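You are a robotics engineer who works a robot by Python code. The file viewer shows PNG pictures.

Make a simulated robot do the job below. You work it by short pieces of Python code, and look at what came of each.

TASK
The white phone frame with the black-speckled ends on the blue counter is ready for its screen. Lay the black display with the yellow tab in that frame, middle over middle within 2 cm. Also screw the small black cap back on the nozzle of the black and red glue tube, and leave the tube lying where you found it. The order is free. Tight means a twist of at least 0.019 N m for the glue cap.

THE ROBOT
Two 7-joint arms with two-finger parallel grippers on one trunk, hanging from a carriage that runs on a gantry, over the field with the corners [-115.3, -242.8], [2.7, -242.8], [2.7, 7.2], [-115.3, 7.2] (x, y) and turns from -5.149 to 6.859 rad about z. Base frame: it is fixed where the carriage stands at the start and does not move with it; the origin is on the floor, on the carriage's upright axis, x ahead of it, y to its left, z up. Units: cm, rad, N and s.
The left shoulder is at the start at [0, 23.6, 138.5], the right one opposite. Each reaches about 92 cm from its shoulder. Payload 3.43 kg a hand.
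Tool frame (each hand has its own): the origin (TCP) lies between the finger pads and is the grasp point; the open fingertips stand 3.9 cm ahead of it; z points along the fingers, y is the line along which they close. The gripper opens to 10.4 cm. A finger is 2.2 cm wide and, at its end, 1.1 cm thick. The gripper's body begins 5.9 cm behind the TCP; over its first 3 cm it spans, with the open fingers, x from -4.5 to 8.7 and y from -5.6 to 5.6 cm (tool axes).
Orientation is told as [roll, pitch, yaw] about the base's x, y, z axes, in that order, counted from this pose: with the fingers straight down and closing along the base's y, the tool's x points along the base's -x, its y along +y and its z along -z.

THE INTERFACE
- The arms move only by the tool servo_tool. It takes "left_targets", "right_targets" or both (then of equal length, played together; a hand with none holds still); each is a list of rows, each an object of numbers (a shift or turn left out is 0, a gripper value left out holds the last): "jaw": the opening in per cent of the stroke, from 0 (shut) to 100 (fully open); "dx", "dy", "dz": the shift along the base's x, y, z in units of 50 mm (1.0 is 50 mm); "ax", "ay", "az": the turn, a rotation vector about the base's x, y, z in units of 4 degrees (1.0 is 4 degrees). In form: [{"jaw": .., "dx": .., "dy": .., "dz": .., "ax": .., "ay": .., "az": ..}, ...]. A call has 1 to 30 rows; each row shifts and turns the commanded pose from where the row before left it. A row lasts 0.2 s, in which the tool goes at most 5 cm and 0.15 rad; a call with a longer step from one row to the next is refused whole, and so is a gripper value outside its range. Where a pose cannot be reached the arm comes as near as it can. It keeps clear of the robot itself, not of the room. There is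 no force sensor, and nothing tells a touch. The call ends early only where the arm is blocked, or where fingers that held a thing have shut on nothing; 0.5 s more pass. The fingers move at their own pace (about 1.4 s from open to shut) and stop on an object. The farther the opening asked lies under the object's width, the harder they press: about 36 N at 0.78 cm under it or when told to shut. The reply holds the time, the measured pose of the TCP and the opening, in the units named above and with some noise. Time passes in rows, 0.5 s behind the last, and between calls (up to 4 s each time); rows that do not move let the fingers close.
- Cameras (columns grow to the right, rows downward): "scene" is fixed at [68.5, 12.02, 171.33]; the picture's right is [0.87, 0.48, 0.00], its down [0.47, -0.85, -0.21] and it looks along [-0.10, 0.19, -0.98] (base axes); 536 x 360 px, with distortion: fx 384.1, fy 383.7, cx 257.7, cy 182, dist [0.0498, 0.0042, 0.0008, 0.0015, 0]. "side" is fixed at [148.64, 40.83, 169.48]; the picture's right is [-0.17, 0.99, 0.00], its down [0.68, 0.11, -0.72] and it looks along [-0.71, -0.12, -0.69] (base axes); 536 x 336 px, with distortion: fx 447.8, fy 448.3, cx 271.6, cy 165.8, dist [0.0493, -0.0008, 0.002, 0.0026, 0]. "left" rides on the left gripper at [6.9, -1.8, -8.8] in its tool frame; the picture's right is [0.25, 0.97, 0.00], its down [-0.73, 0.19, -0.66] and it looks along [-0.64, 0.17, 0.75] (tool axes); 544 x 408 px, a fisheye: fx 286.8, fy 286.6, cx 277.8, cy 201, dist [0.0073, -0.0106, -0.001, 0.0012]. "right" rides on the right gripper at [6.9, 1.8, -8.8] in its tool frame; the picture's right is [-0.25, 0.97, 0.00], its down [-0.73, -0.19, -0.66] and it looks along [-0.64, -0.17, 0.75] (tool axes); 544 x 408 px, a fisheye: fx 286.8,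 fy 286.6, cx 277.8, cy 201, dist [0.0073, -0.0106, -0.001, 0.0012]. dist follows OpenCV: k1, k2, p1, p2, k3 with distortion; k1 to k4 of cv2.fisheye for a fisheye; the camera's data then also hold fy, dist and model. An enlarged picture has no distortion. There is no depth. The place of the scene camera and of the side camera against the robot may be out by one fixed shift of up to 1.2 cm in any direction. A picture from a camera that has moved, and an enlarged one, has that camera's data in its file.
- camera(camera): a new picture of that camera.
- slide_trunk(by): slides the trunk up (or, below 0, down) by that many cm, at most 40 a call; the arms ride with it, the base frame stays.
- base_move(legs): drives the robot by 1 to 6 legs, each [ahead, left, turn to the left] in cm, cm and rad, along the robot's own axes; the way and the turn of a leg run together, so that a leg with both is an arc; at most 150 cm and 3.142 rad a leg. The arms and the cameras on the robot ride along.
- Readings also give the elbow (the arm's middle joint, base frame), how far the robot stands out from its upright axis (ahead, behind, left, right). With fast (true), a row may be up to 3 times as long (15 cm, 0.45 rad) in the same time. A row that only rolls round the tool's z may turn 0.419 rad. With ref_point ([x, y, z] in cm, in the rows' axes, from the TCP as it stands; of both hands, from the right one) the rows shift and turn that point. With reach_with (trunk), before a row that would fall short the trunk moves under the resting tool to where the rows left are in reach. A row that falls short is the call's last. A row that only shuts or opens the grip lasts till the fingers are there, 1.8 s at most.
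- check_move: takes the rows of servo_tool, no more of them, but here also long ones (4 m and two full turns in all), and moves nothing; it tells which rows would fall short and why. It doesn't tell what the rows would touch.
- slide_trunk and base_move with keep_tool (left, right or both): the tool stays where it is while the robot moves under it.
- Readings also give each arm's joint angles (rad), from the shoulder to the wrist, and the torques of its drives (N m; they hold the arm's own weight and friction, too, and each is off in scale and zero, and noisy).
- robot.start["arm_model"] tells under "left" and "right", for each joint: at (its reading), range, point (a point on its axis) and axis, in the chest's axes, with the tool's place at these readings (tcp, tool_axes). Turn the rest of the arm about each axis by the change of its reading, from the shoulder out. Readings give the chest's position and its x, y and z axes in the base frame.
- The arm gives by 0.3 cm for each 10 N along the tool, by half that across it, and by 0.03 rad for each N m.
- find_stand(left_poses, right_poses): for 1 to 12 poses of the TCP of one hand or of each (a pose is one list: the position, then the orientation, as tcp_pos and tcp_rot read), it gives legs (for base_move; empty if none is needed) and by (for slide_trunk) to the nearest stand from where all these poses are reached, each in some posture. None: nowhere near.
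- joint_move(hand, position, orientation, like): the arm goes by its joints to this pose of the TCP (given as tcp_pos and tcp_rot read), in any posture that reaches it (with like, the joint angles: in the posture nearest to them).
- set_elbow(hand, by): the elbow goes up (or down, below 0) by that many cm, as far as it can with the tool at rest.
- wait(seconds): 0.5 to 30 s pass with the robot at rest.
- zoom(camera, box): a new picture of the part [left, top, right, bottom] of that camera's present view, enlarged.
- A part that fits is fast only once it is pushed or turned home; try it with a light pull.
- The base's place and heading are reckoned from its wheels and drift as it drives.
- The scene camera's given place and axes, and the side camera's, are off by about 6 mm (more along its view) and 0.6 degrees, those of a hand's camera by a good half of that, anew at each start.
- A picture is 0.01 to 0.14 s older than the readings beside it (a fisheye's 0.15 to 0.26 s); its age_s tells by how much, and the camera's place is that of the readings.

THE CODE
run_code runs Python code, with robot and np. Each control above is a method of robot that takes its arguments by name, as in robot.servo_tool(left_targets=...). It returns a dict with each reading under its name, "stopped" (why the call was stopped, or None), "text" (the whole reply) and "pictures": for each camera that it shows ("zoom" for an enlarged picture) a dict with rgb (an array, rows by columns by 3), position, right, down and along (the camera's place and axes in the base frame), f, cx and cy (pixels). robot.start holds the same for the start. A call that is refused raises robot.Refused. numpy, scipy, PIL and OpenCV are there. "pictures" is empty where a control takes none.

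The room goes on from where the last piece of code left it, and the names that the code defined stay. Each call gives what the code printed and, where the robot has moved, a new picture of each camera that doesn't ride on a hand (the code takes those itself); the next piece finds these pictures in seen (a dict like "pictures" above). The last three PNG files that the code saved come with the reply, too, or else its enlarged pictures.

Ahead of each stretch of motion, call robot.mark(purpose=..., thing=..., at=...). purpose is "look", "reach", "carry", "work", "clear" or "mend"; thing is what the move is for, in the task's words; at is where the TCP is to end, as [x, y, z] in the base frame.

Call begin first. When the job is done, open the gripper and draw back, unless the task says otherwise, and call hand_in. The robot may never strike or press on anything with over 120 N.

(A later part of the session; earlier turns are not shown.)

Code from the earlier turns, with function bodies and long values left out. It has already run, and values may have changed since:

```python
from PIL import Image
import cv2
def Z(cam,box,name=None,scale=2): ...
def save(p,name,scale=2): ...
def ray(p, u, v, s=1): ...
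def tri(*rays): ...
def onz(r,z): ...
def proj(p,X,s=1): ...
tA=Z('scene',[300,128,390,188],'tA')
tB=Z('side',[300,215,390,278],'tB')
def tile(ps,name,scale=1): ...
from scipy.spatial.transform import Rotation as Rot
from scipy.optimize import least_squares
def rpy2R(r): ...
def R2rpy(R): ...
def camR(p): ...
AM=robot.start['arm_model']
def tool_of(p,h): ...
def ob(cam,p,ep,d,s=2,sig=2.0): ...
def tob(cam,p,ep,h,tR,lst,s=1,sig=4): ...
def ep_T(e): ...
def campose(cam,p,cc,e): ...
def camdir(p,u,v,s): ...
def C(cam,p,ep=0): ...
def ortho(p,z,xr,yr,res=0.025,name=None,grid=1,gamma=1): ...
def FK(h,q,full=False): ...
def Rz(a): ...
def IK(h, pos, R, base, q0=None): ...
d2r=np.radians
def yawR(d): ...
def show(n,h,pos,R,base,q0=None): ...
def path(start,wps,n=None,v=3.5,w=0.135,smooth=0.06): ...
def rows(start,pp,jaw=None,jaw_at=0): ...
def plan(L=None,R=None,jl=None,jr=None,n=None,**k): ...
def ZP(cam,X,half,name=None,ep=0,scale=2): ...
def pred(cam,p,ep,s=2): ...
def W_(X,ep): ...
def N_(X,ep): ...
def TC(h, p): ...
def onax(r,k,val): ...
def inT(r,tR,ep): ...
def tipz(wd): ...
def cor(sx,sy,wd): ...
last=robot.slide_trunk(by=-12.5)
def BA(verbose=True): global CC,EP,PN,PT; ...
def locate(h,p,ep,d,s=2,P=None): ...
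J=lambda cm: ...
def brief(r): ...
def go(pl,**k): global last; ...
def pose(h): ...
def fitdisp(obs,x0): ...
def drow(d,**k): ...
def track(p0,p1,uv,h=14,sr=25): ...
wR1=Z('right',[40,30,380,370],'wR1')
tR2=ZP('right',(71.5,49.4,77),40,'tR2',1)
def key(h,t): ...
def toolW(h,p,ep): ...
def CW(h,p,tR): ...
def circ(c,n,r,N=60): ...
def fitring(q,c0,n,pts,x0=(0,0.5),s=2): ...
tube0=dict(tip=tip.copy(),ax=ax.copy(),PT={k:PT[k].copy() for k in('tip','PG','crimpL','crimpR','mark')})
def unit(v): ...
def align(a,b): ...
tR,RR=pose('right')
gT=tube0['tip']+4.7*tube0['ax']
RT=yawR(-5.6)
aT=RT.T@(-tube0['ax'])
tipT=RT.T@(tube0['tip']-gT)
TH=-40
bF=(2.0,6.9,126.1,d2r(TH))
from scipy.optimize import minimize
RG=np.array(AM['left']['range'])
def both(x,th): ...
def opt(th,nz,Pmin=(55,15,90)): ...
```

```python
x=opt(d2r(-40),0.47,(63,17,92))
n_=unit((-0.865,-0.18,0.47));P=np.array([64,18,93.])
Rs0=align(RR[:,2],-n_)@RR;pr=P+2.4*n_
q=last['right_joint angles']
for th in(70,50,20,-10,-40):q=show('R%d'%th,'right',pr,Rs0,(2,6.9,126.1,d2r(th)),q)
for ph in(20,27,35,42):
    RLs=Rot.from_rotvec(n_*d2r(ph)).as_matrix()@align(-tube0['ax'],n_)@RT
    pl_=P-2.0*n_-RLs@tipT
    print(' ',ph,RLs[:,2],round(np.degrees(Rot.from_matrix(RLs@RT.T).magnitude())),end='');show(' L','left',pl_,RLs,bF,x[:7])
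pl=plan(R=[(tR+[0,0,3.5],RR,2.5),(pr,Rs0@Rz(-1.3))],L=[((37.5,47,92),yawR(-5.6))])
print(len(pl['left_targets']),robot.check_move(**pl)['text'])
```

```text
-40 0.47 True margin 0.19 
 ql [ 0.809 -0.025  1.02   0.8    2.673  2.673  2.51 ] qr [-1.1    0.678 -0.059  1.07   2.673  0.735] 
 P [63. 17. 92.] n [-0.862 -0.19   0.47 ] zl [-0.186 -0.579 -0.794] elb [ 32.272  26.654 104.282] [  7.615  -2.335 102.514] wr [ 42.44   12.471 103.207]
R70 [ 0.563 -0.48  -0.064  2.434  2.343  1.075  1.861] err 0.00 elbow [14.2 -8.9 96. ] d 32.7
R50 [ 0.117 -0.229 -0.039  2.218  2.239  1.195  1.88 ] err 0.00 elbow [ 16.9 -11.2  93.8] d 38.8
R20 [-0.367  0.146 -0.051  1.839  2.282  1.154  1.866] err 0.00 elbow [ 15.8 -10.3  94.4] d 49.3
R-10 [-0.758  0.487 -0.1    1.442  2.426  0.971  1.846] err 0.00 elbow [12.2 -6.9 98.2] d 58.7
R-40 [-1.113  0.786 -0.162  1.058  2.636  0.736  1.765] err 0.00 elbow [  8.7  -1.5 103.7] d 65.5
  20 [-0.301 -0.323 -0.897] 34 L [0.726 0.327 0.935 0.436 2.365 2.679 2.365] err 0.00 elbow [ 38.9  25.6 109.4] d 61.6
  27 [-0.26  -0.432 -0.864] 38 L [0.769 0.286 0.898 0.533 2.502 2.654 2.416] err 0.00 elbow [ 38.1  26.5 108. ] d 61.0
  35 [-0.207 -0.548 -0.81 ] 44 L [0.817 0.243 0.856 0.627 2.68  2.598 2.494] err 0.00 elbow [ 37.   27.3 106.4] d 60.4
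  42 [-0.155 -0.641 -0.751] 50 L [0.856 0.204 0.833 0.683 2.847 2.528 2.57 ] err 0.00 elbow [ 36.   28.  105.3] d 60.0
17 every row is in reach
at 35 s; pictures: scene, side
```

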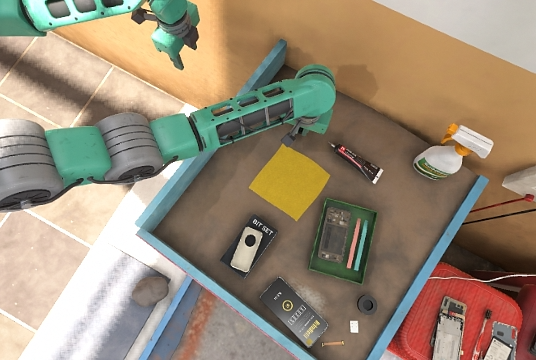

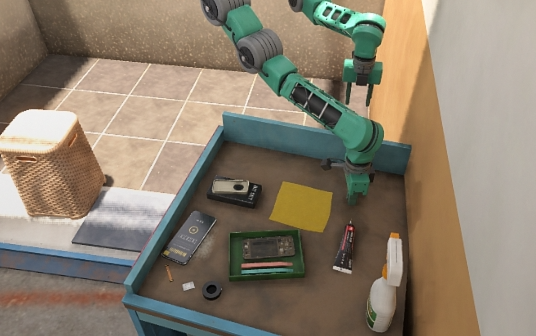

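```python
robot.mark(purpose='carry',thing='small black cap',at=[float(v) for v in pr])
pl=plan(R=[(tR+[0,0,3.5],RR,2.5),(pr,Rs0@Rz(-1.7))],L=[((37.5,47,92),yawR(-5.6))])
c=robot.check_move(**pl)['text'];print(c)
assert 'every row' in c
go(pl)
cR4=Z('right',[222,132,332,242],'cR4')
if last['stopped'] is None and last['right_grip_width']>1.05:
    robot.mark(purpose='reach',thing='black and red glue tube',at=[float(v) for v in gT])
    last=robot.base_move(legs=[[0,0,float(d2r(-40)-1.218)]],keep_tool='both');brief(last);print(last['robot x, y, heading'])
```

```text
every row is in reach
stopped None t 38.9
left [37.66, 46.91, 91.91] [0.001, 0.004, -0.094] 5.03 [-0.717, 0.843, 0.298, 0.574, 2.405, 2.129, 1.812] [-0.09, 25.07, 19.49, 10.29, -0.09, 0.23, 0.23] [4.44, 28.61, 111.82]
right [61.94, 17.48, 93.96] [0.176, 1.071, -2.736] 1.16 [0.571, -0.6, 0.162, 2.321, 2.356, 1.065, 0.161] [1.75, 2.51, 7.91, 11.56, -0.15, -1.08, -0.53] [13.87, -8.85, 96.19]
left joints allow a turn about the tool's z of: [4.887, -1.222]
right joints allow a turn about the tool's z of: [2.793, -3.142]
chest position: [1.95, 6.94, 125.76]
stopped None t 54.6
left [36.99, 47.53, 91.78] [0.001, -0.001, -0.08] 5.03 [1.515, -0.918, 1.131, 1.789, 2.021, 2.669, 1.107] [-0.62, 5.13, 13.97, 9.44, -0.05, 0.17, 0.2] [12.85, 20.89, 101.03]
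right [61.75, 18.33, 93.98] [0.187, 1.07, -2.707] 1.16 [-1.11, 0.7, 0.033, 0.937, 2.635, 0.728, 0.07] [1.73, 23.06, 16.86, 12.61, 0.04, -1.29, -0.48] [9.14, -1.36, 103.96]
chest position: [1.81, 6.98, 125.8]
[2.11, 7.01, -0.683]
at 55 s; pictures: scene, side, cR4.png
```

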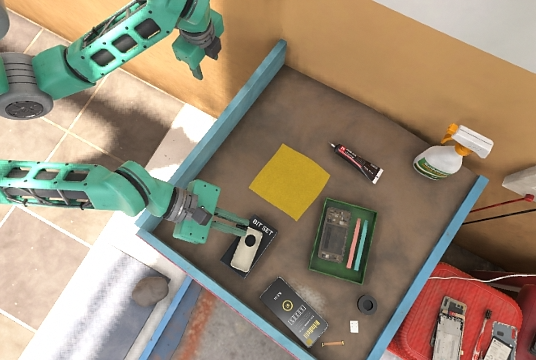

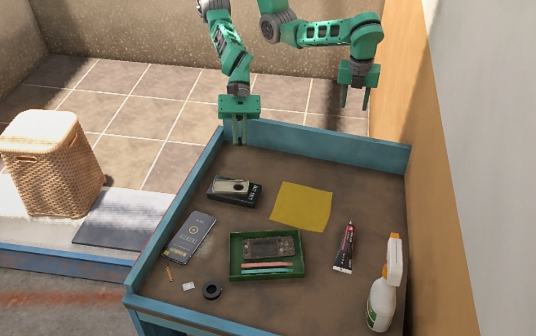

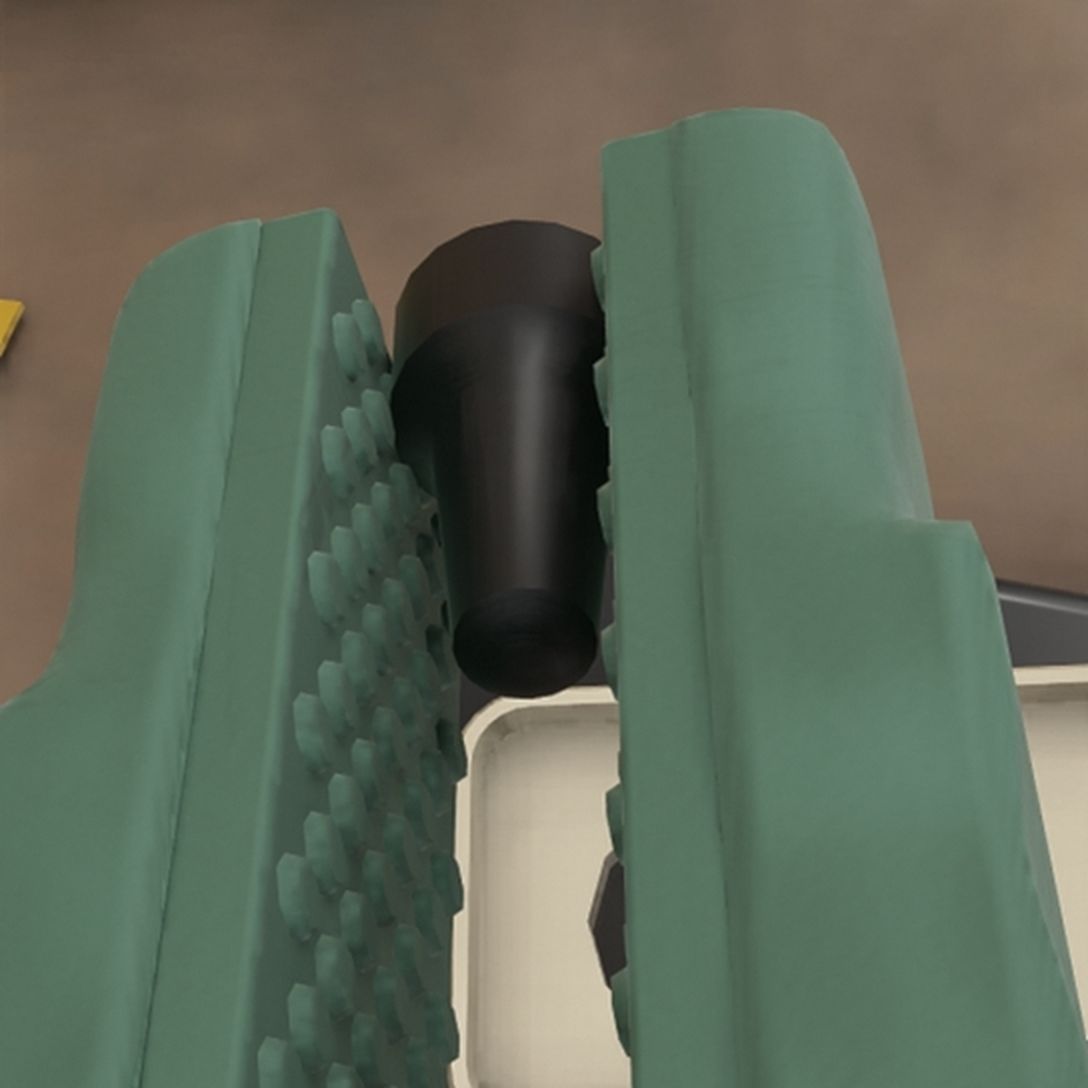

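```python
EP.append(np.array([0.0,0.0,-0.013]))
wR5=Z('right',[90,10,470,330],'wR5');pred('right',wR5,2)
TR6=tool_of(wR5,'right');TL6=tool_of(robot.camera(camera='left')['pictures']['left'],'left')
cA5=ZP('scene',W_(TR6[0]+TR6[1][:,2]*1.5,2),24,None);cB5=ZP('side',W_(TR6[0]+TR6[1][:,2]*1.5,2),24,None)
gA5=ZP('scene',W_(TL6[0]+TL6[1][:,2]*1.5,2),30,None);gB5=ZP('side',W_(TL6[0]+TL6[1][:,2]*1.5,2),24,None)
def stack(ps,name,s=2,gamma=1):
    ims=[cv2.resize(p['rgb'].astype(np.uint8),None,fx=s,fy=s,interpolation=cv2.INTER_CUBIC) for p in ps];Image.fromarray((255*(np.vstack(ims)/255.)**gamma).astype(np.uint8)).save(name+'.png')
stack([cA5,cB5],'c5',gamma=0.7);stack([gA5,gB5],'g5')
def pcor(cam,p,tR,wd,ep,off=0):print(cam,{(sx,sy):(proj(C(cam,p),W_(tR[0]+tR[1]@np.array(cor(sx,sy,wd)),ep),2)+[0,off]).round().tolist() for sx in(1,-1) for sy in(1,-1)})
pcor('scene',cA5,TR6,1.16,2);pcor('side',cB5,TR6,1.16,2,714);pcor('scene',gA5,TL6,5.03,2);pcor('side',gB5,TL6,5.03,2,714)
```

```text
{'PG': (93, 522), 'QC': (662, 702), 'captop': (21, 702), 'clothA': (342, 830), 'clothB': (426, 579), 'clothC': (220, 541), 'clothD': (114, 762), 'crimpL': (222, 407), 'crimpR': (174, 407), 'd1': (749, 390), 'd2': (818, 402), 'd3': (822, 432), 'd4': (783, 568), 'flex': (809, 343), 'flex2': (767, 300), 'mark': (197, 411), 'n1': (593, 733), 'n1tl': (578, 748), 'n2': (597, 696), 'sq': (740, 552), 'tab': (481, 640), 'tip': (79, 584)}
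scene {(1, 1): [637.0, 440.0], (1, -1): [674.0, 303.0], (-1, 1): [530.0, 447.0], (-1, -1): [567.0, 313.0]}
side {(1, 1): [493.0, 1077.0], (1, -1): [604.0, 1078.0], (-1, 1): [486.0, 1141.0], (-1, -1): [594.0, 1143.0]}
scene {(1, 1): [594.0, 219.0], (1, -1): [362.0, 514.0], (-1, 1): [725.0, 302.0], (-1, -1): [493.0, 599.0]}
side {(1, 1): [735.0, 1112.0], (1, -1): [357.0, 1054.0], (-1, 1): [717.0, 1203.0], (-1, -1): [334.0, 1144.0]}
at 55 s; pictures: wR5.png, c5.png, g5.png
```

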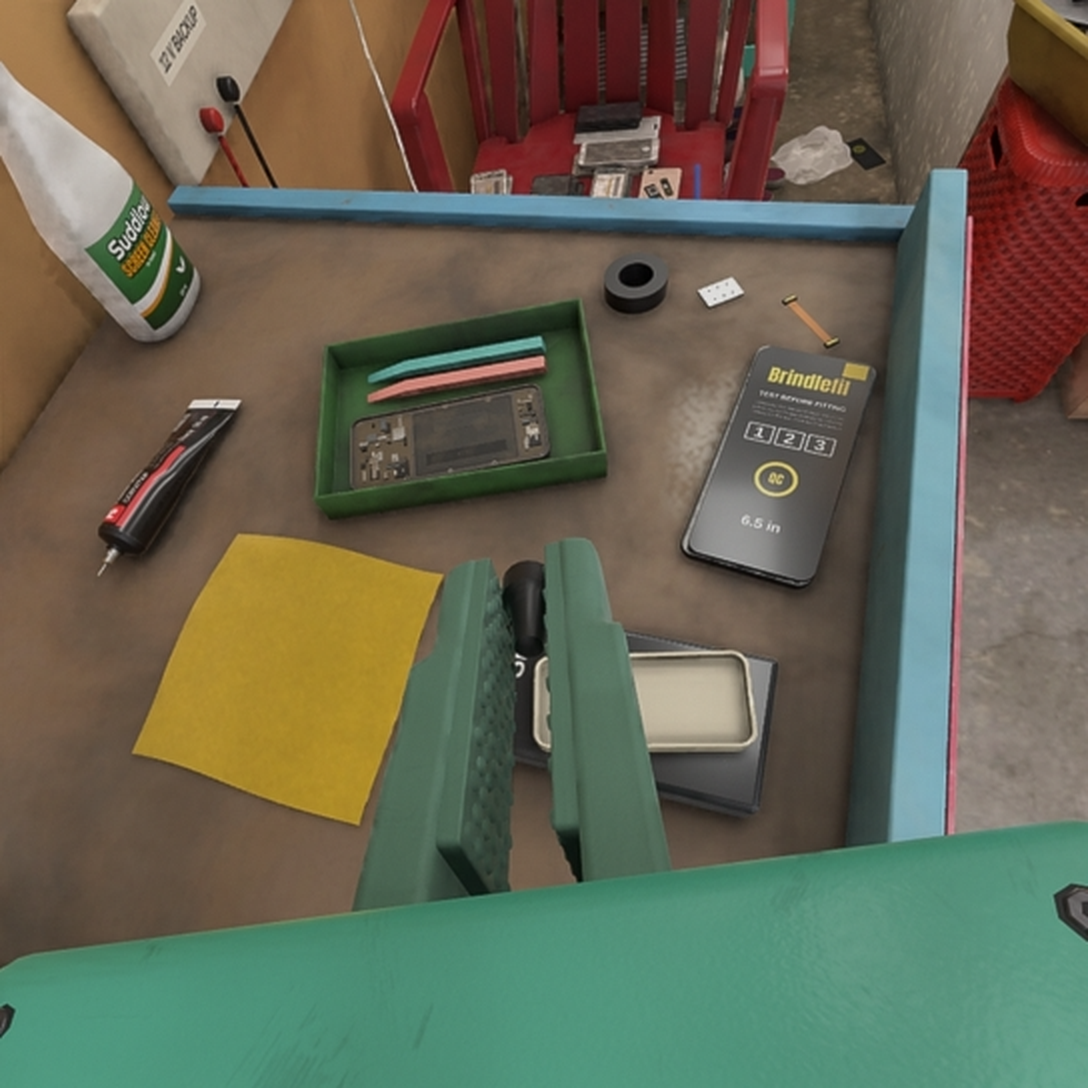

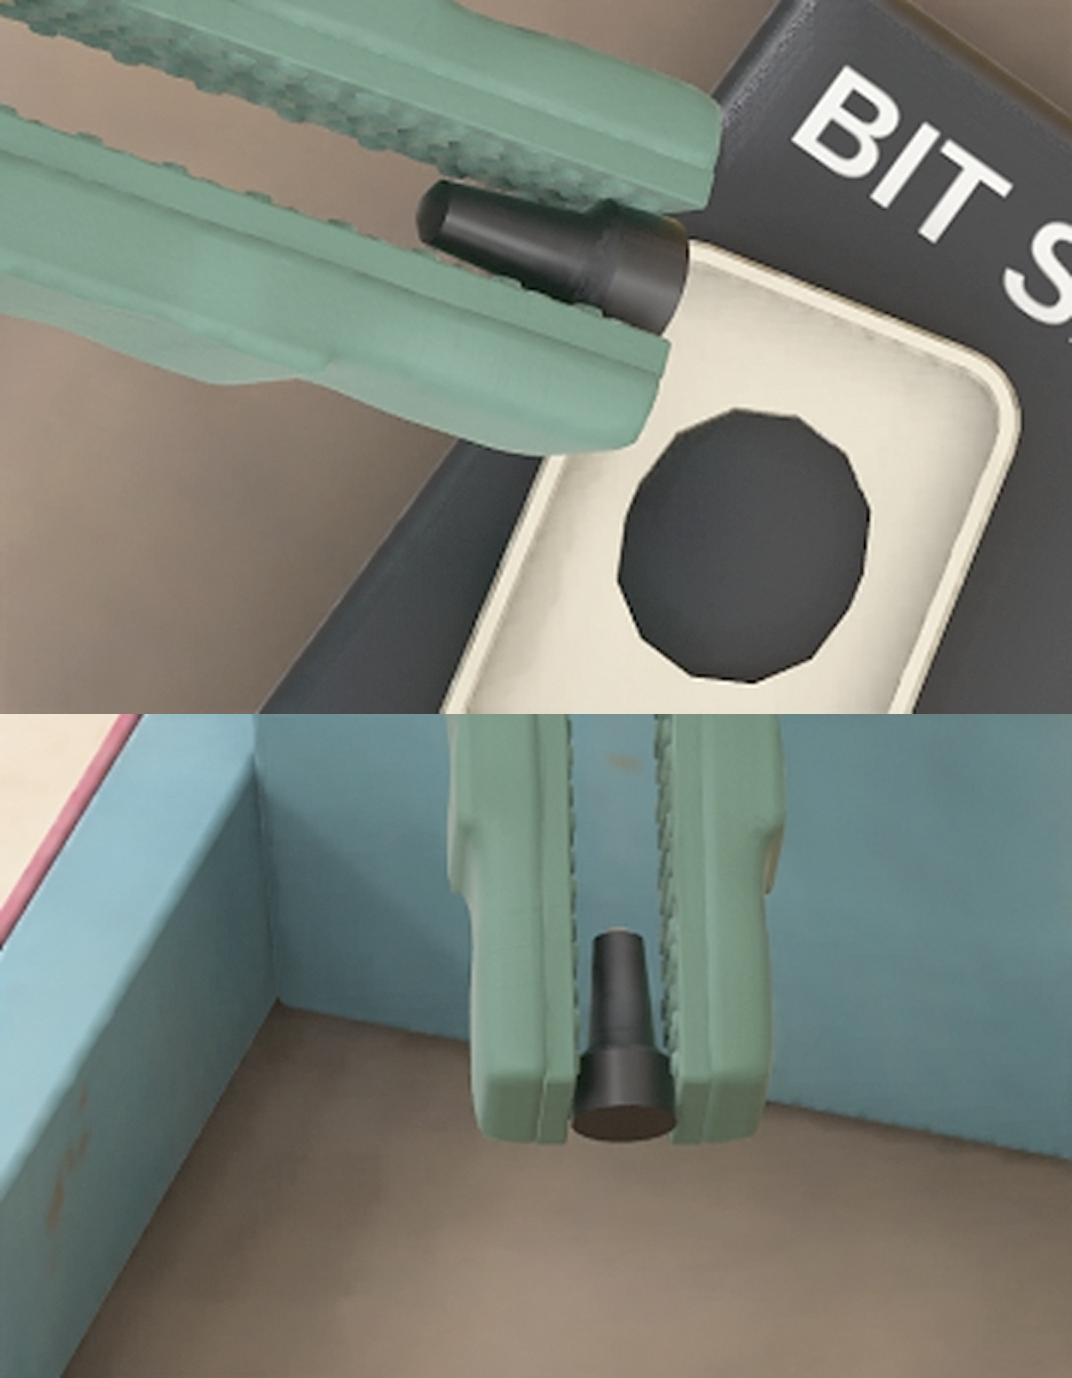

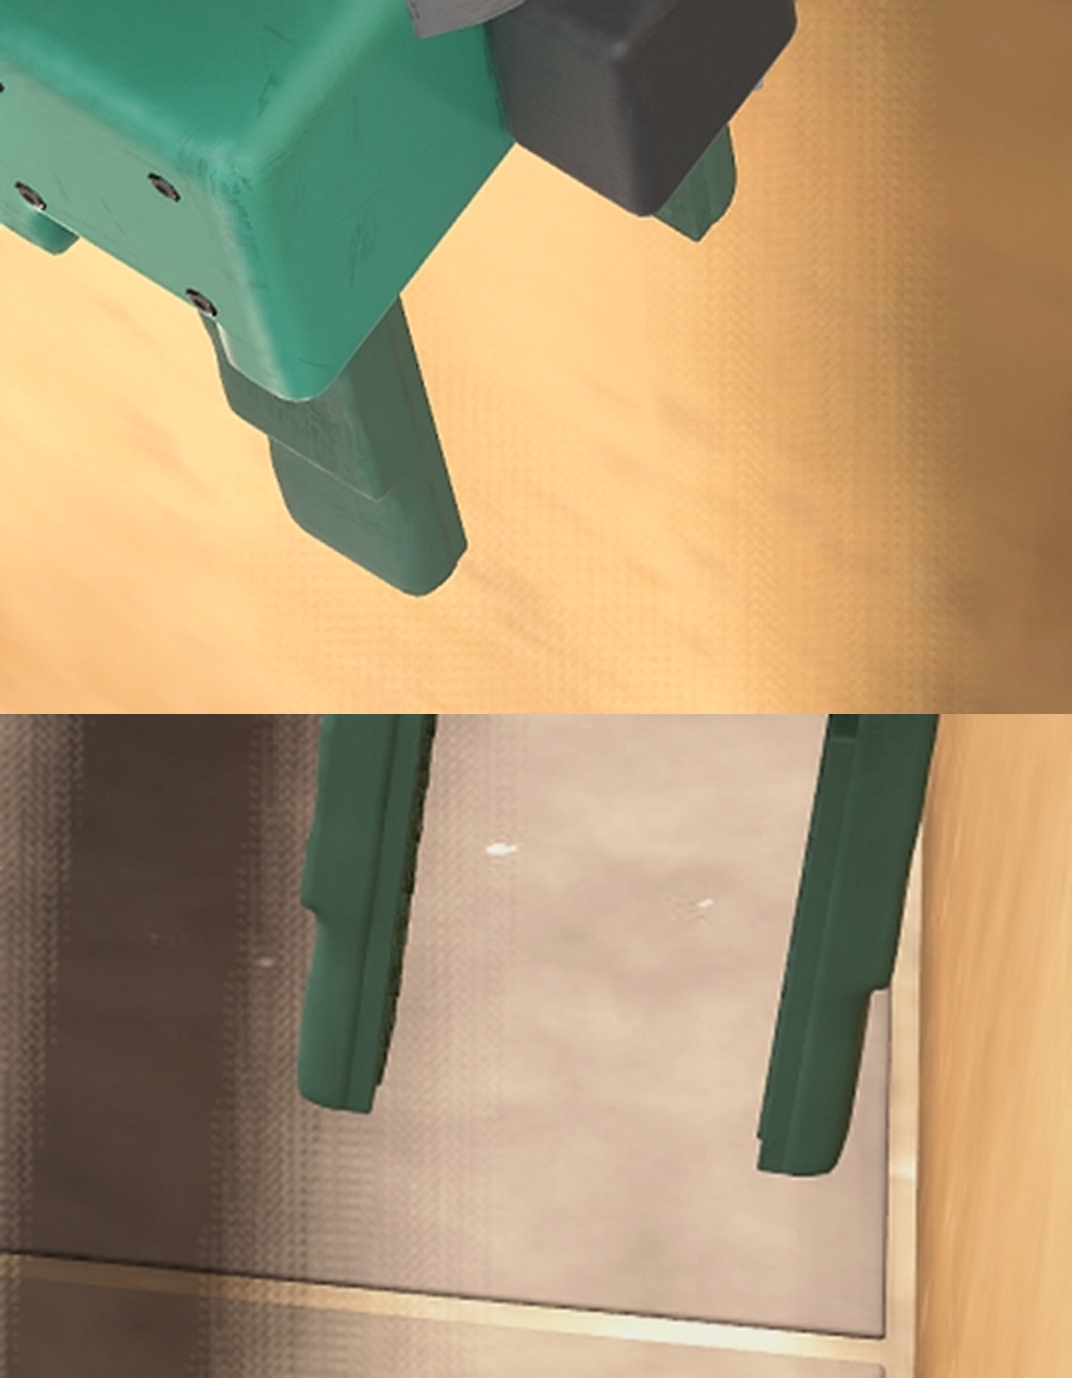

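```python
ob('right',wR5,2,{'clothA':(359,826),'clothC':(238,533),'clothD':(132,753),'crimpL':(241,400),'crimpR':(193,400),'flex':(831,343),'flex2':(789,299),'tip':(98,575)},sig=1.5)
tob('scene',cA5,2,'right',TR6,[(cor(1,1,1.16),(670,341)),(cor(1,-1,1.16),(708,208))],s=2,sig=3)
tob('side',cB5,2,'right',TR6,[(cor(1,1,1.16),(572,1079-714)),(cor(1,-1,1.16),(681,1080-714)),(cor(-1,1,1.16),(565,1143-714)),(cor(-1,-1,1.16),(672,1145-714))],s=2,sig=3)
tob('scene',gA5,2,'left',TL6,[(cor(-1,1,5.03),(697,242)),(cor(-1,-1,5.03),(468,545))],s=2,sig=3)
tob('side',gB5,2,'left',TL6,[(cor(-1,1,5.03),(757,1169-714)),(cor(-1,-1,5.03),(370,1114-714))],s=2,sig=3)
BA()
CAPR={'top':(2.30,0.30,[(453,645),(598,641),(525,588),(470,607),(581,605)]),'base':(0,0.612,[(520,220),(558,222),(479,226),(443,244),(413,271),(598,238),(397,310)]),'sk':(0.70,0.615,[(391,410),(514,306),(440,329),(585,317)])}
def ringres(q,c,n,r,pts,s=2):
    o=[]
    for uv in pts:
        a,d=ray(q,*uv,s);o.append(np.linalg.norm(a+d*((c-a)@n)/(d@n)-c)-r)
    return o
t,R=toolW('right',wR5,2)
def fcap(x):
    n=unit([x[3],x[4],1]);q=TC('right',cR4)
    r=sum([ringres(q,x[:3]-h*n,n,rr,pts) for h,rr,pts in CAPR.values()],[])
    r+=list((proj(C('side',cB5),t+R@x[:3],2)-(623,1123-714))*0.012)+list((proj(C('scene',cA5),t+R@(x[:3]-2.3*n),2)-(434,214))*0.009)
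    return r
r=least_squares(fcap,[0,0,2.4,0,0]);CAP=r.x;print('cap in tool',r.x,np.abs(r.fun).max())
tip=PT['tip'];cm=(PT['crimpL']+PT['crimpR'])/2-[0,0,0.05];ax=unit(cm-tip);TAB=PT['captop'][2]-2.3
gTw=tip+4.7*ax;gTw[2]=TAB+0.4+tipz(2.75);yT=np.degrees(np.arctan2(ax[1],ax[0])-EP[2][2]);gT=N_(gTw,2);RT=yawR(yT);print(gT,yT,TAB)
tR,RR=pose('right');tL,RL=pose('left')
pl=plan(L=[((52,48,92.3),RT),(gT+[-1,0,5],RT),(gT+[0,0,3],RT,2),(gT,RT,3.5)],R=[(tR,RR@Rz(-2.0))],jl=4.2)
print(len(pl['left_targets']),robot.check_move(**pl)['text'])
```

```text
rms 0.37333274272833195 EP [[0.0, 0.0, 0.0], [0.0552, -0.0775, 0.0021], [0.1039, -0.1373, 0.0031]]
scene [ 0.872 -0.551  0.484] [ 0.202  0.49  -0.034]
side [0.473 0.193 0.254] [-0.088  0.083  0.113]
left [-0.346 -0.191 -0.056] [-0.005 -0.128  0.165]
right [ 0.078 -0.355  0.012] [0.006 0.173 0.188]
left [ 30.08  48.84 101.  ] [-0.015  0.032 -0.013] [0.012 0.01  0.021]
left [36.91 47.55 91.75] [-0.021 -0.006  0.048] [ 0.003 -0.    -0.   ]
left [ 38.9   44.65 104.35] [-0.018 -0.025 -0.02 ] [-0.002 -0.011 -0.025]
right [ 51.58  -1.71 106.47] [ 0.015  0.017 -0.008] [0.01  0.003 0.001]
right [59.08  6.38 87.62] [ 0.057 -0.025  0.022] [-0.021 -0.02  -0.02 ]
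right [59.12  6.21 99.99] [-0.046  0.152  0.042] [0.042 0.017 0.007]
right [61.69 18.34 94.  ] [ 0.021  0.006 -0.019] [ 0.023 -0.002 -0.012]
right [62.63 49.01 81.65] [ 0.072 -0.037  0.031] [-0.001  0.007  0.015]
right [62.74 49.39 78.07] [-0.027 -0.029 -0.04 ] [-0.006 -0.001  0.012]
right [65.29 12.9  82.19] [-0.042 -0.093 -0.039] [ 0.003 -0.001  0.013]
PG [74.25  49.387 78.153] [0.084 0.078 0.056]
QC [65.327 13.943 79.287] [0.067 0.066 0.047]
captop [62.624 49.261 77.798] [0.074 0.07  0.046]
clothA [58.074 29.554 75.568] [0.068 0.083 0.072]
clothB [72.731 27.857 75.727] [0.077 0.086 0.073]
clothC [74.76  42.417 75.656] [0.078 0.073 0.05 ]
clothD [60.117 44.12  75.637] [0.071 0.067 0.051]
crimpL [85.584 45.751 75.96 ] [0.087 0.086 0.061]
crimpR [85.964 50.219 75.552] [0.09  0.087 0.058]
d1 [86.878  9.396 75.894] [0.084 0.079 0.063]
d2 [85.955  5.416 75.901] [0.085 0.078 0.064]
d3 [83.656  5.288 75.911] [0.083 0.076 0.064]
d4 [74.407  7.648 75.921] [0.075 0.07  0.058]
flex [90.99   5.671 75.638] [0.088 0.082 0.064]
flex2 [94.869  8.171 75.633] [0.111 0.087 0.092]
mark [85.264 47.716 75.906] [0.088 0.086 0.063]
n1 [63.609 16.904 79.29 ] [0.065 0.065 0.044]
n1tl [62.848 17.518 79.271] [0.065 0.067 0.049]
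n2 [65.353 16.897 79.288] [0.066 0.066 0.045]
sq [75.305  9.909 75.903] [0.075 0.07  0.057]
tab [67.718 22.807 79.288] [0.068 0.069 0.047]
tip [70.317 49.487 77.313] [0.079 0.074 0.05 ]
cap in tool [ 0.076  0.005  2.373  0.002 -0.01 ] 0.015472052845331631
[75.016 48.942 78.405] -5.726566694643389 75.49767951114353
17 every row is in reach
at 55 s; pictures: scene, side
```

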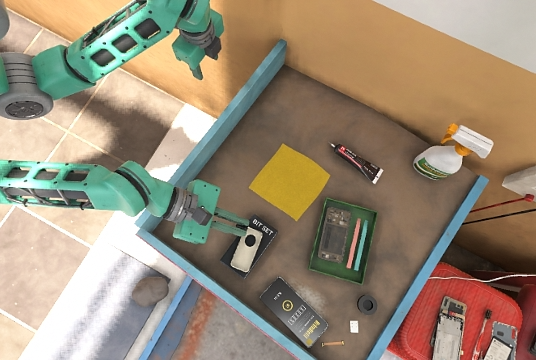

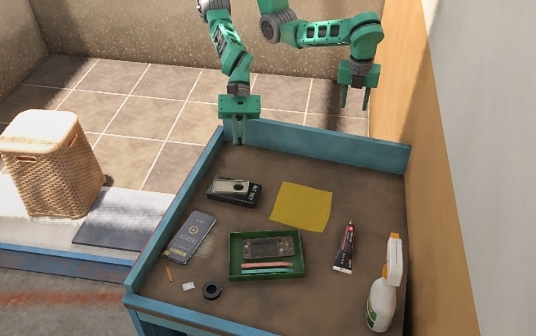

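```python
tube0=dict(tip=tip.copy(),ax=ax.copy(),PT={k:PT[k].copy() for k in('tip','PG','crimpL','crimpR','mark')})
robot.mark(purpose='reach',thing='black and red glue tube',at=[float(v) for v in gT])
pl=plan(L=[((52,48,92.6),RT),(gT+[-1,0,5],RT),(gT+[0,0,3],RT,2.5),(gT+[0,0,0.05],RT,4)],R=[(tR,RR@Rz(-2.1))],jl=4.1)
for k in pl:pl[k]+=[dict(dx=0),dict(dx=0)]
go(pl)
tL2=ZP('left',tip+4*ax,115,'tL2',2);pred('left',tL2,2)
tB2=Z('side',[300,215,390,278],'tB2')
```

```text
stopped None t 59.0
left [74.89, 48.91, 78.6] [0.001, 0.002, -0.099] 4.02 [1.068, 0.688, 0.257, 0.543, 2.58, 1.794, 2.098] [-0.27, 23.28, 18.67, 9.96, -0.02, 0.2, 0.2] [40.42, 35.02, 106.85]
right [61.74, 18.33, 93.99] [0.984, -0.55, -1.023] 1.16 [-1.112, 0.665, 0.119, 0.881, 2.625, 0.721, -2.018] [1.66, 22.03, 16.34, 12.55, 0.09, -1.11, -0.46] [8.58, -1.57, 104.21]
left joints allow a turn about the tool's z of: [5.061, -0.873]
right joints allow a turn about the tool's z of: [4.887, -1.047]
chest position: [1.81, 6.99, 125.78]
{'PG': (561, 664), 'crimpL': (215, 1084), 'mark': (329, 1080), 'tip': (665, 220)}
at 59 s; pictures: scene, side, tL2.png, tB2.png
```

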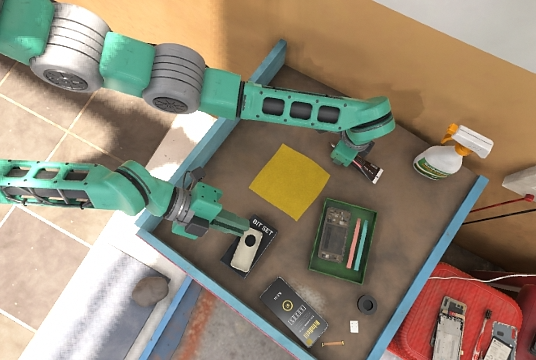

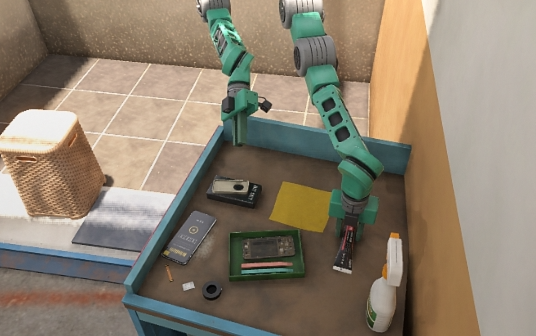

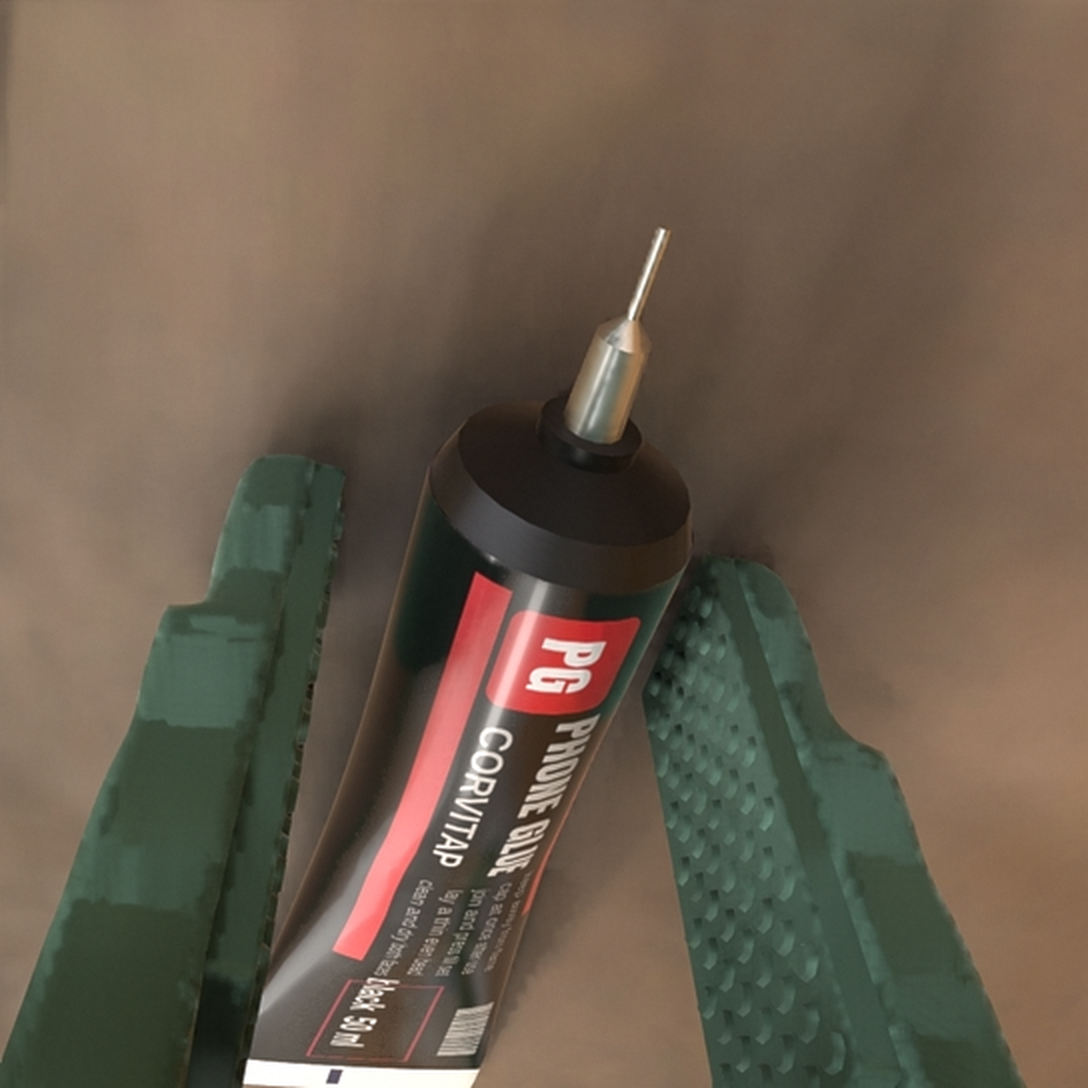

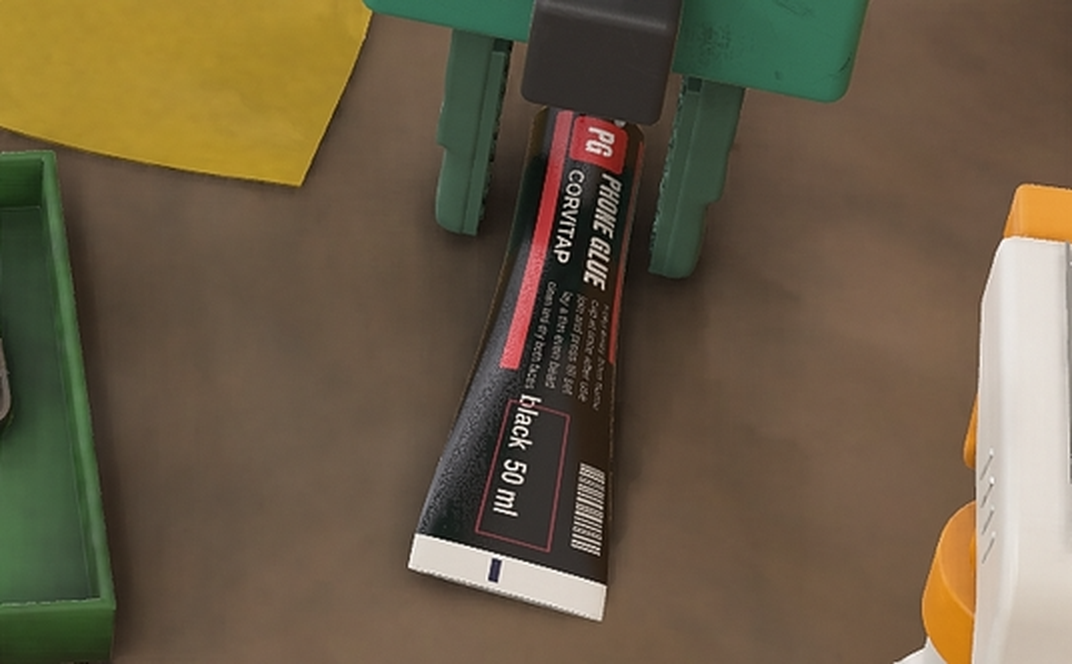

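```python
ob('left',tL2,2,{'tip':(663,231),'mark':(334,1077),'r1':(476,571),'r2':(512,590),'r3':(331,951),'r4':(364,960)})
ob('left',tL2,2,{'PG':(566,664)},sig=4)
ob('side',tB,0,{'r3':(500,365),'r4':(518,369),'r2':(573,113)});ob('scene',tA,0,{'r1':(455,265),'r2':(466,252),'r3':(723,473),'r4':(733,458)})
ob('right',tR2,1,{'r1':(112,555),'r2':(120,631)},sig=3);ob('right',wR1,1,{'r3':(104,423),'r4':(116,441)})
TL7=tool_of(tL2,'left')
tob('side',tB2,2,'left',TL7,[(cor(-1,-1,4.02),(476,236)),(cor(-1,1,4.02),(649,273))],s=2,sig=3)
BA(False);t,R=toolW('left',tL2,2);TLg=(t,R)
print(t,{k:(R.T@(PT[k]-t)).round(2).tolist() for k in('tip','PG','crimpL','crimpR','r1','r2','r3','r4')})
go(dict(left_targets=[drow((0,0,-0.08),jaw=J(2.45)),dict(jaw=J(2.45)),drow((0,0,0)),drow((0,0,0)),drow((0,0,0)),drow((0,0,0))]))
tL3=ZP('left',tip+4.6*ax,125,'tL3',2);pred('left',tL3,2)
tB3=Z('side',[300,215,390,278],'tB3')
```

```text
rms 0.3945973417844941 EP [[0.0, 0.0, 0.0], [0.0436, -0.0652, 0.0019], [0.0513, -0.1112, 0.0025]]
[74.906 48.967 78.604] {'tip': [4.6, 0.08, 1.32], 'PG': [0.7, 0.37, 0.47], 'crimpL': [-10.94, -2.18, 2.66], 'crimpR': [-10.89, 2.3, 3.08], 'r1': [1.48, -0.73, 0.54], 'r2': [1.44, -0.37, 0.39], 'r3': [-5.62, -0.99, 1.56], 'r4': [-5.64, -0.53, 1.52]}
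stopped None t 60.9
left [74.98, 49.11, 78.4] [0.003, 0.002, -0.099] 3.09 [1.068, 0.695, 0.251, 0.538, 2.581, 1.789, 2.1] [0.04, 23.71, 18.9, 9.86, 0.04, 0.29, 0.18] [40.37, 34.91, 106.83]
right [61.74, 18.33, 93.99] [0.984, -0.549, -1.024] 1.16 [-1.112, 0.665, 0.119, 0.881, 2.625, 0.721, -2.016] [1.29, 22.79, 16.97, 12.03, 0.11, -1.15, -0.45] [8.58, -1.57, 104.21]
left joints allow a turn about the tool's z of: [5.061, -0.873]
chest position: [1.82, 6.99, 125.78]
{'PG': (578, 609), 'clothC': (4, 454), 'crimpL': (268, 993), 'crimpR': (494, 1005), 'mark': (372, 990), 'r1': (498, 523), 'r2': (531, 542), 'r3': (369, 874), 'r4': (398, 881), 'tip': (669, 209)}
at 61 s; pictures: scene, side, tL3.png, tB3.png
```

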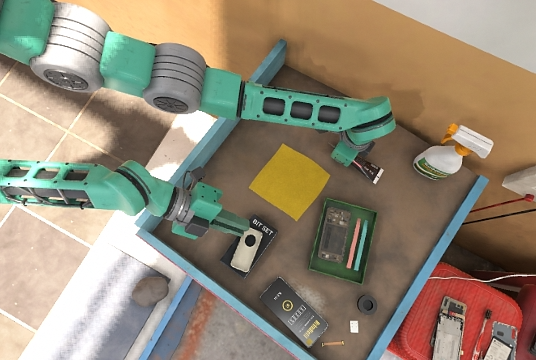

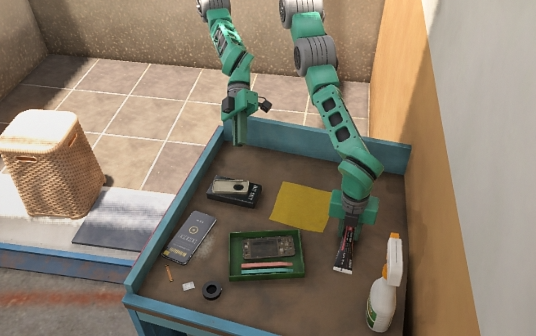

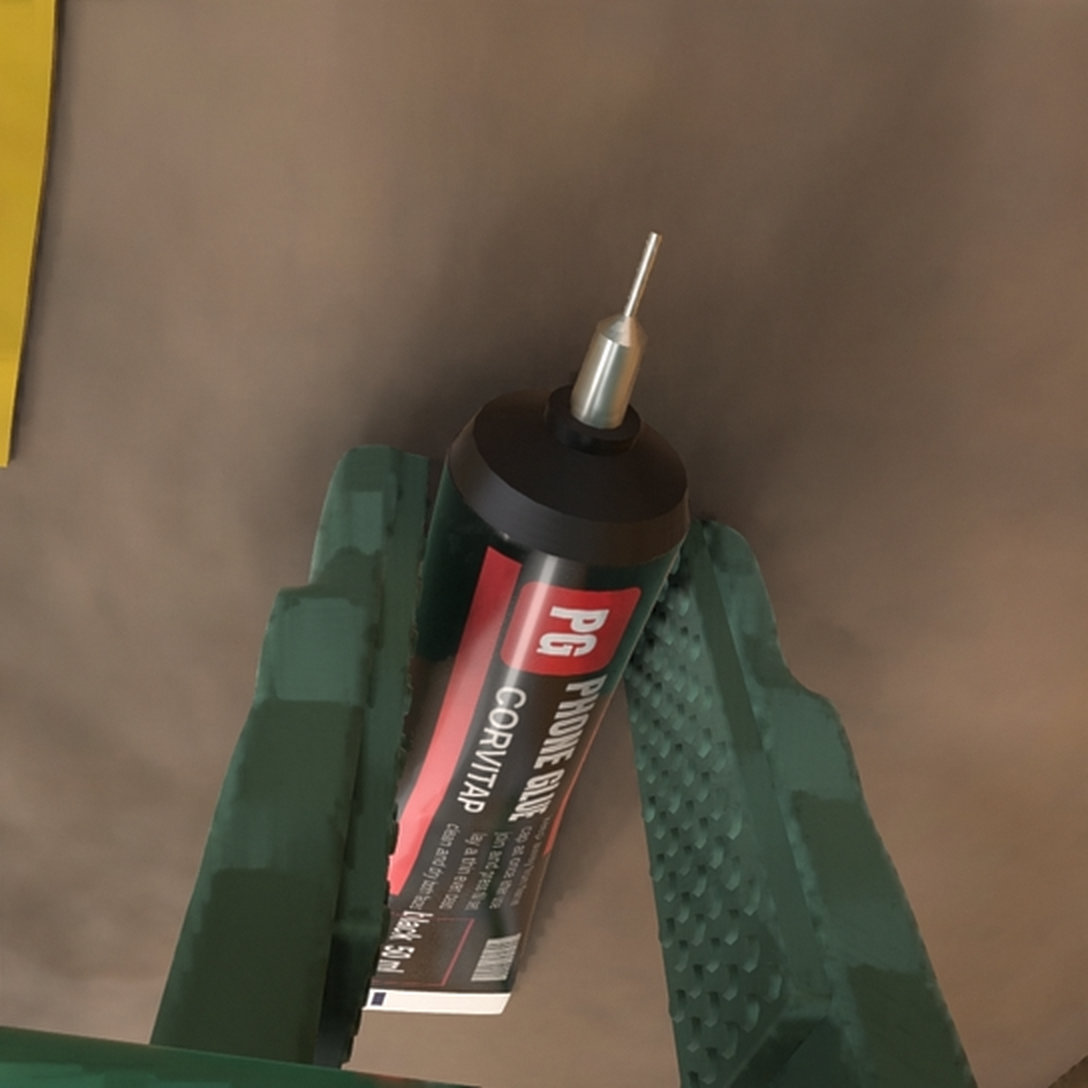

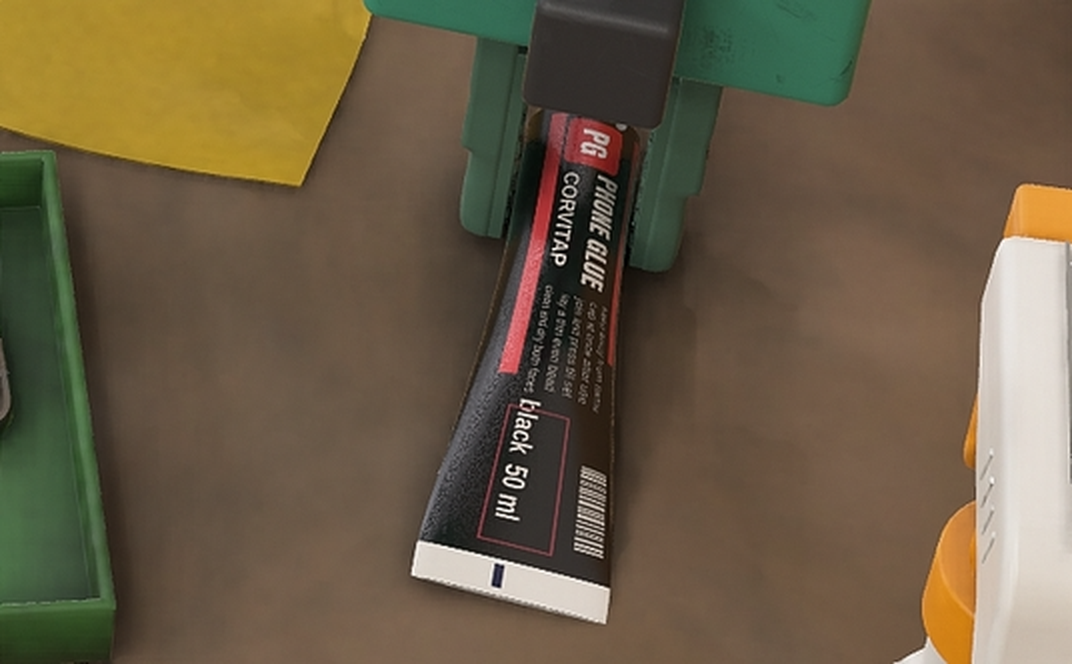

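```python
tip=PT['tip'];cm=(PT['crimpL']+PT['crimpR'])/2-[0,0,0.05];ax=unit(cm-tip)
ex=-ax;ey=unit(np.cross([0,0,-1.],ex));RT0=np.array([ex,ey,np.cross(ex,ey)]).T   # tube frame: origin tip, x out of the nozzle
TM={k:RT0.T@(PT[k]-tip) for k in('tip','PG','crimpL','crimpR','mark','r1','r2','r3','r4')};tip0=tip.copy()
def fittube(obs,x0):
    def f(x):
        R=Rot.from_rotvec(x[3:]).as_matrix()
        return np.concatenate([proj(q,x[:3]+R@TM[k],2)-uv for q,d in obs for k,uv in d.items()])
    r=least_squares(f,x0,x_scale='jac');print('tube',r.x[:3],np.degrees(r.x[3:]),np.abs(r.fun).max());return r.x
TU=fittube([(TC('left',tL3),{'tip':(656,235),'PG':(573,631),'r1':(488,545),'r2':(521,562),'r4':(399,895),'mark':(377,998),'crimpR':(503,1014)})],[4.6,0,1.2,0,0.1,0])
tipT=TU[:3];aT=Rot.from_rotvec(TU[3:]).as_matrix()[:,0]
tR,RR=pose('right');tL,RL=pose('left');GRASP=(tL.copy(),RL.copy())
RRs=RR@Rz(-0.80);n_=-RR[:,2];Pc=tR+RRs@CAP[:3]
RLs=Rot.from_rotvec(n_*d2r(31)).as_matrix()@align(RL@aT,n_)@RL
pL=Pc-1.0*n_-RLs@tipT;print(Pc,n_,pL)
show('L','left',pL,RLs,(1.82,6.99,125.8,-0.683),last['left_joint angles']);show('L','left',pL+3*n_,RLs,(1.82,6.99,125.8,-0.683),last['left_joint angles'])
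pl=plan(L=[(tL+[0,0,3.5],RL,2.5),(pL-3*n_,RLs),(pL,RLs,2.5)],R=[(tR,RRs)],v=3)
for k in pl:pl[k]+=[dict(dx=0),dict(dx=0)]
print(len(pl['left_targets']),robot.check_move(**pl)['text'])
pl2={'left_targets':pl['left_targets']+[dict(dx=0)]*9,'right_targets':pl['right_targets']+[drow(-3*n_)]+rows((tR,RRs),[(tR,RRs@Rz(0.7*(i+1))) for i in range(8)])}
print(robot.check_move(**pl2)['text'])
```

```text
tube [ 4.498 -0.094  1.155] [-1.028  6.271 -0.889] 2.5028069841407614
[63.717 18.818 92.752] [-0.862 -0.187  0.472] [68.847 20.676 91.524]
L [0.786 0.224 0.868 0.676 2.511 2.726 2.378] err 0.00 elbow [ 36.3  27.3 105.9] d 59.6
L [0.781 0.055 1.086 0.653 2.462 2.79  2.342] err 0.00 elbow [ 33.8  27.  106.3] d 56.7
19 every row is in reach
every row is in reach
at 61 s; pictures: scene, side
```

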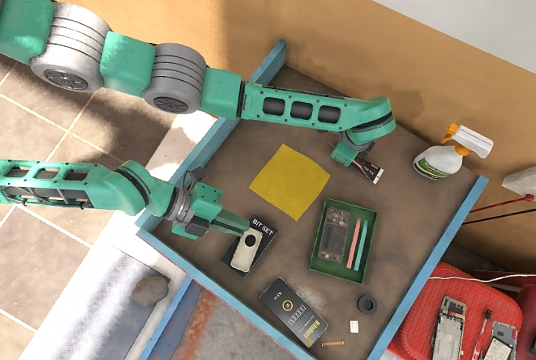

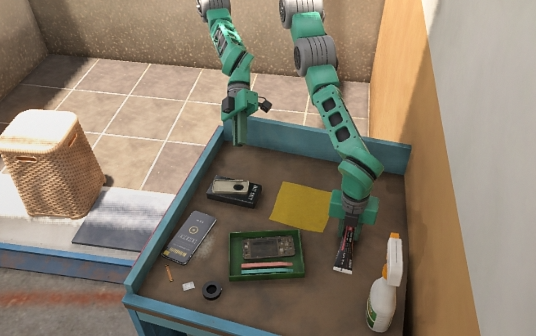

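```python
robot.mark(purpose='carry',thing='black and red glue tube',at=[float(v) for v in pL])
pl=plan(L=[(tL+[0,-0.3,4.5],RL,2.2),(pL-2.5*n_,RLs),(pL,RLs,2.5)],R=[(tR,RRs)],v=3)
for k in pl:pl[k]+=[dict(dx=0),dict(dx=0)]
go(pl)
def look(tag):
    global vL,vR,vA,vB,vW
    X=W_(Pc-0.8*n_,2)
    vL=Z('left',[230,40,370,180]);vR=Z('right',[200,80,340,220]);vW=Z('left',[145,60,395,310])
    vA=Z('scene',[228,208,282,244]);vB=Z('side',[215,128,269,162])
    stack([vL],'vL'+tag,gamma=0.7);stack([vR],'vR'+tag,gamma=0.7);stack([vA,vB],'vF'+tag,gamma=0.7)
    return dict(L=vL,R=vR,A=vA,B=vB,W=vW)
V1=look('1')
```

```text
stopped None t 64.9
left [68.76, 20.53, 91.71] [-0.44, 0.386, 0.244] 3.09 [0.785, 0.26, 0.735, 0.813, 2.421, 2.841, 2.297] [-0.08, 20.54, 18.62, 9.7, 0.63, 0.81, 0.17] [36.07, 27.45, 104.36]
right [61.78, 18.28, 94.02] [0.253, -1.064, -0.073] 1.16 [-1.11, 0.642, 0.178, 0.838, 2.628, 0.71, -2.813] [1.51, 21.64, 16.98, 13.0, 0.22, -1.17, -0.54] [8.57, -1.64, 104.53]
left joints allow a turn about the tool's z of: [5.585, -0.698]
right joints allow a turn about the tool's z of: [5.76, -0.175]
chest position: [1.81, 6.98, 125.78]
at 65 s; pictures: scene, side, vL1.png, vR1.png, vF1.png
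```

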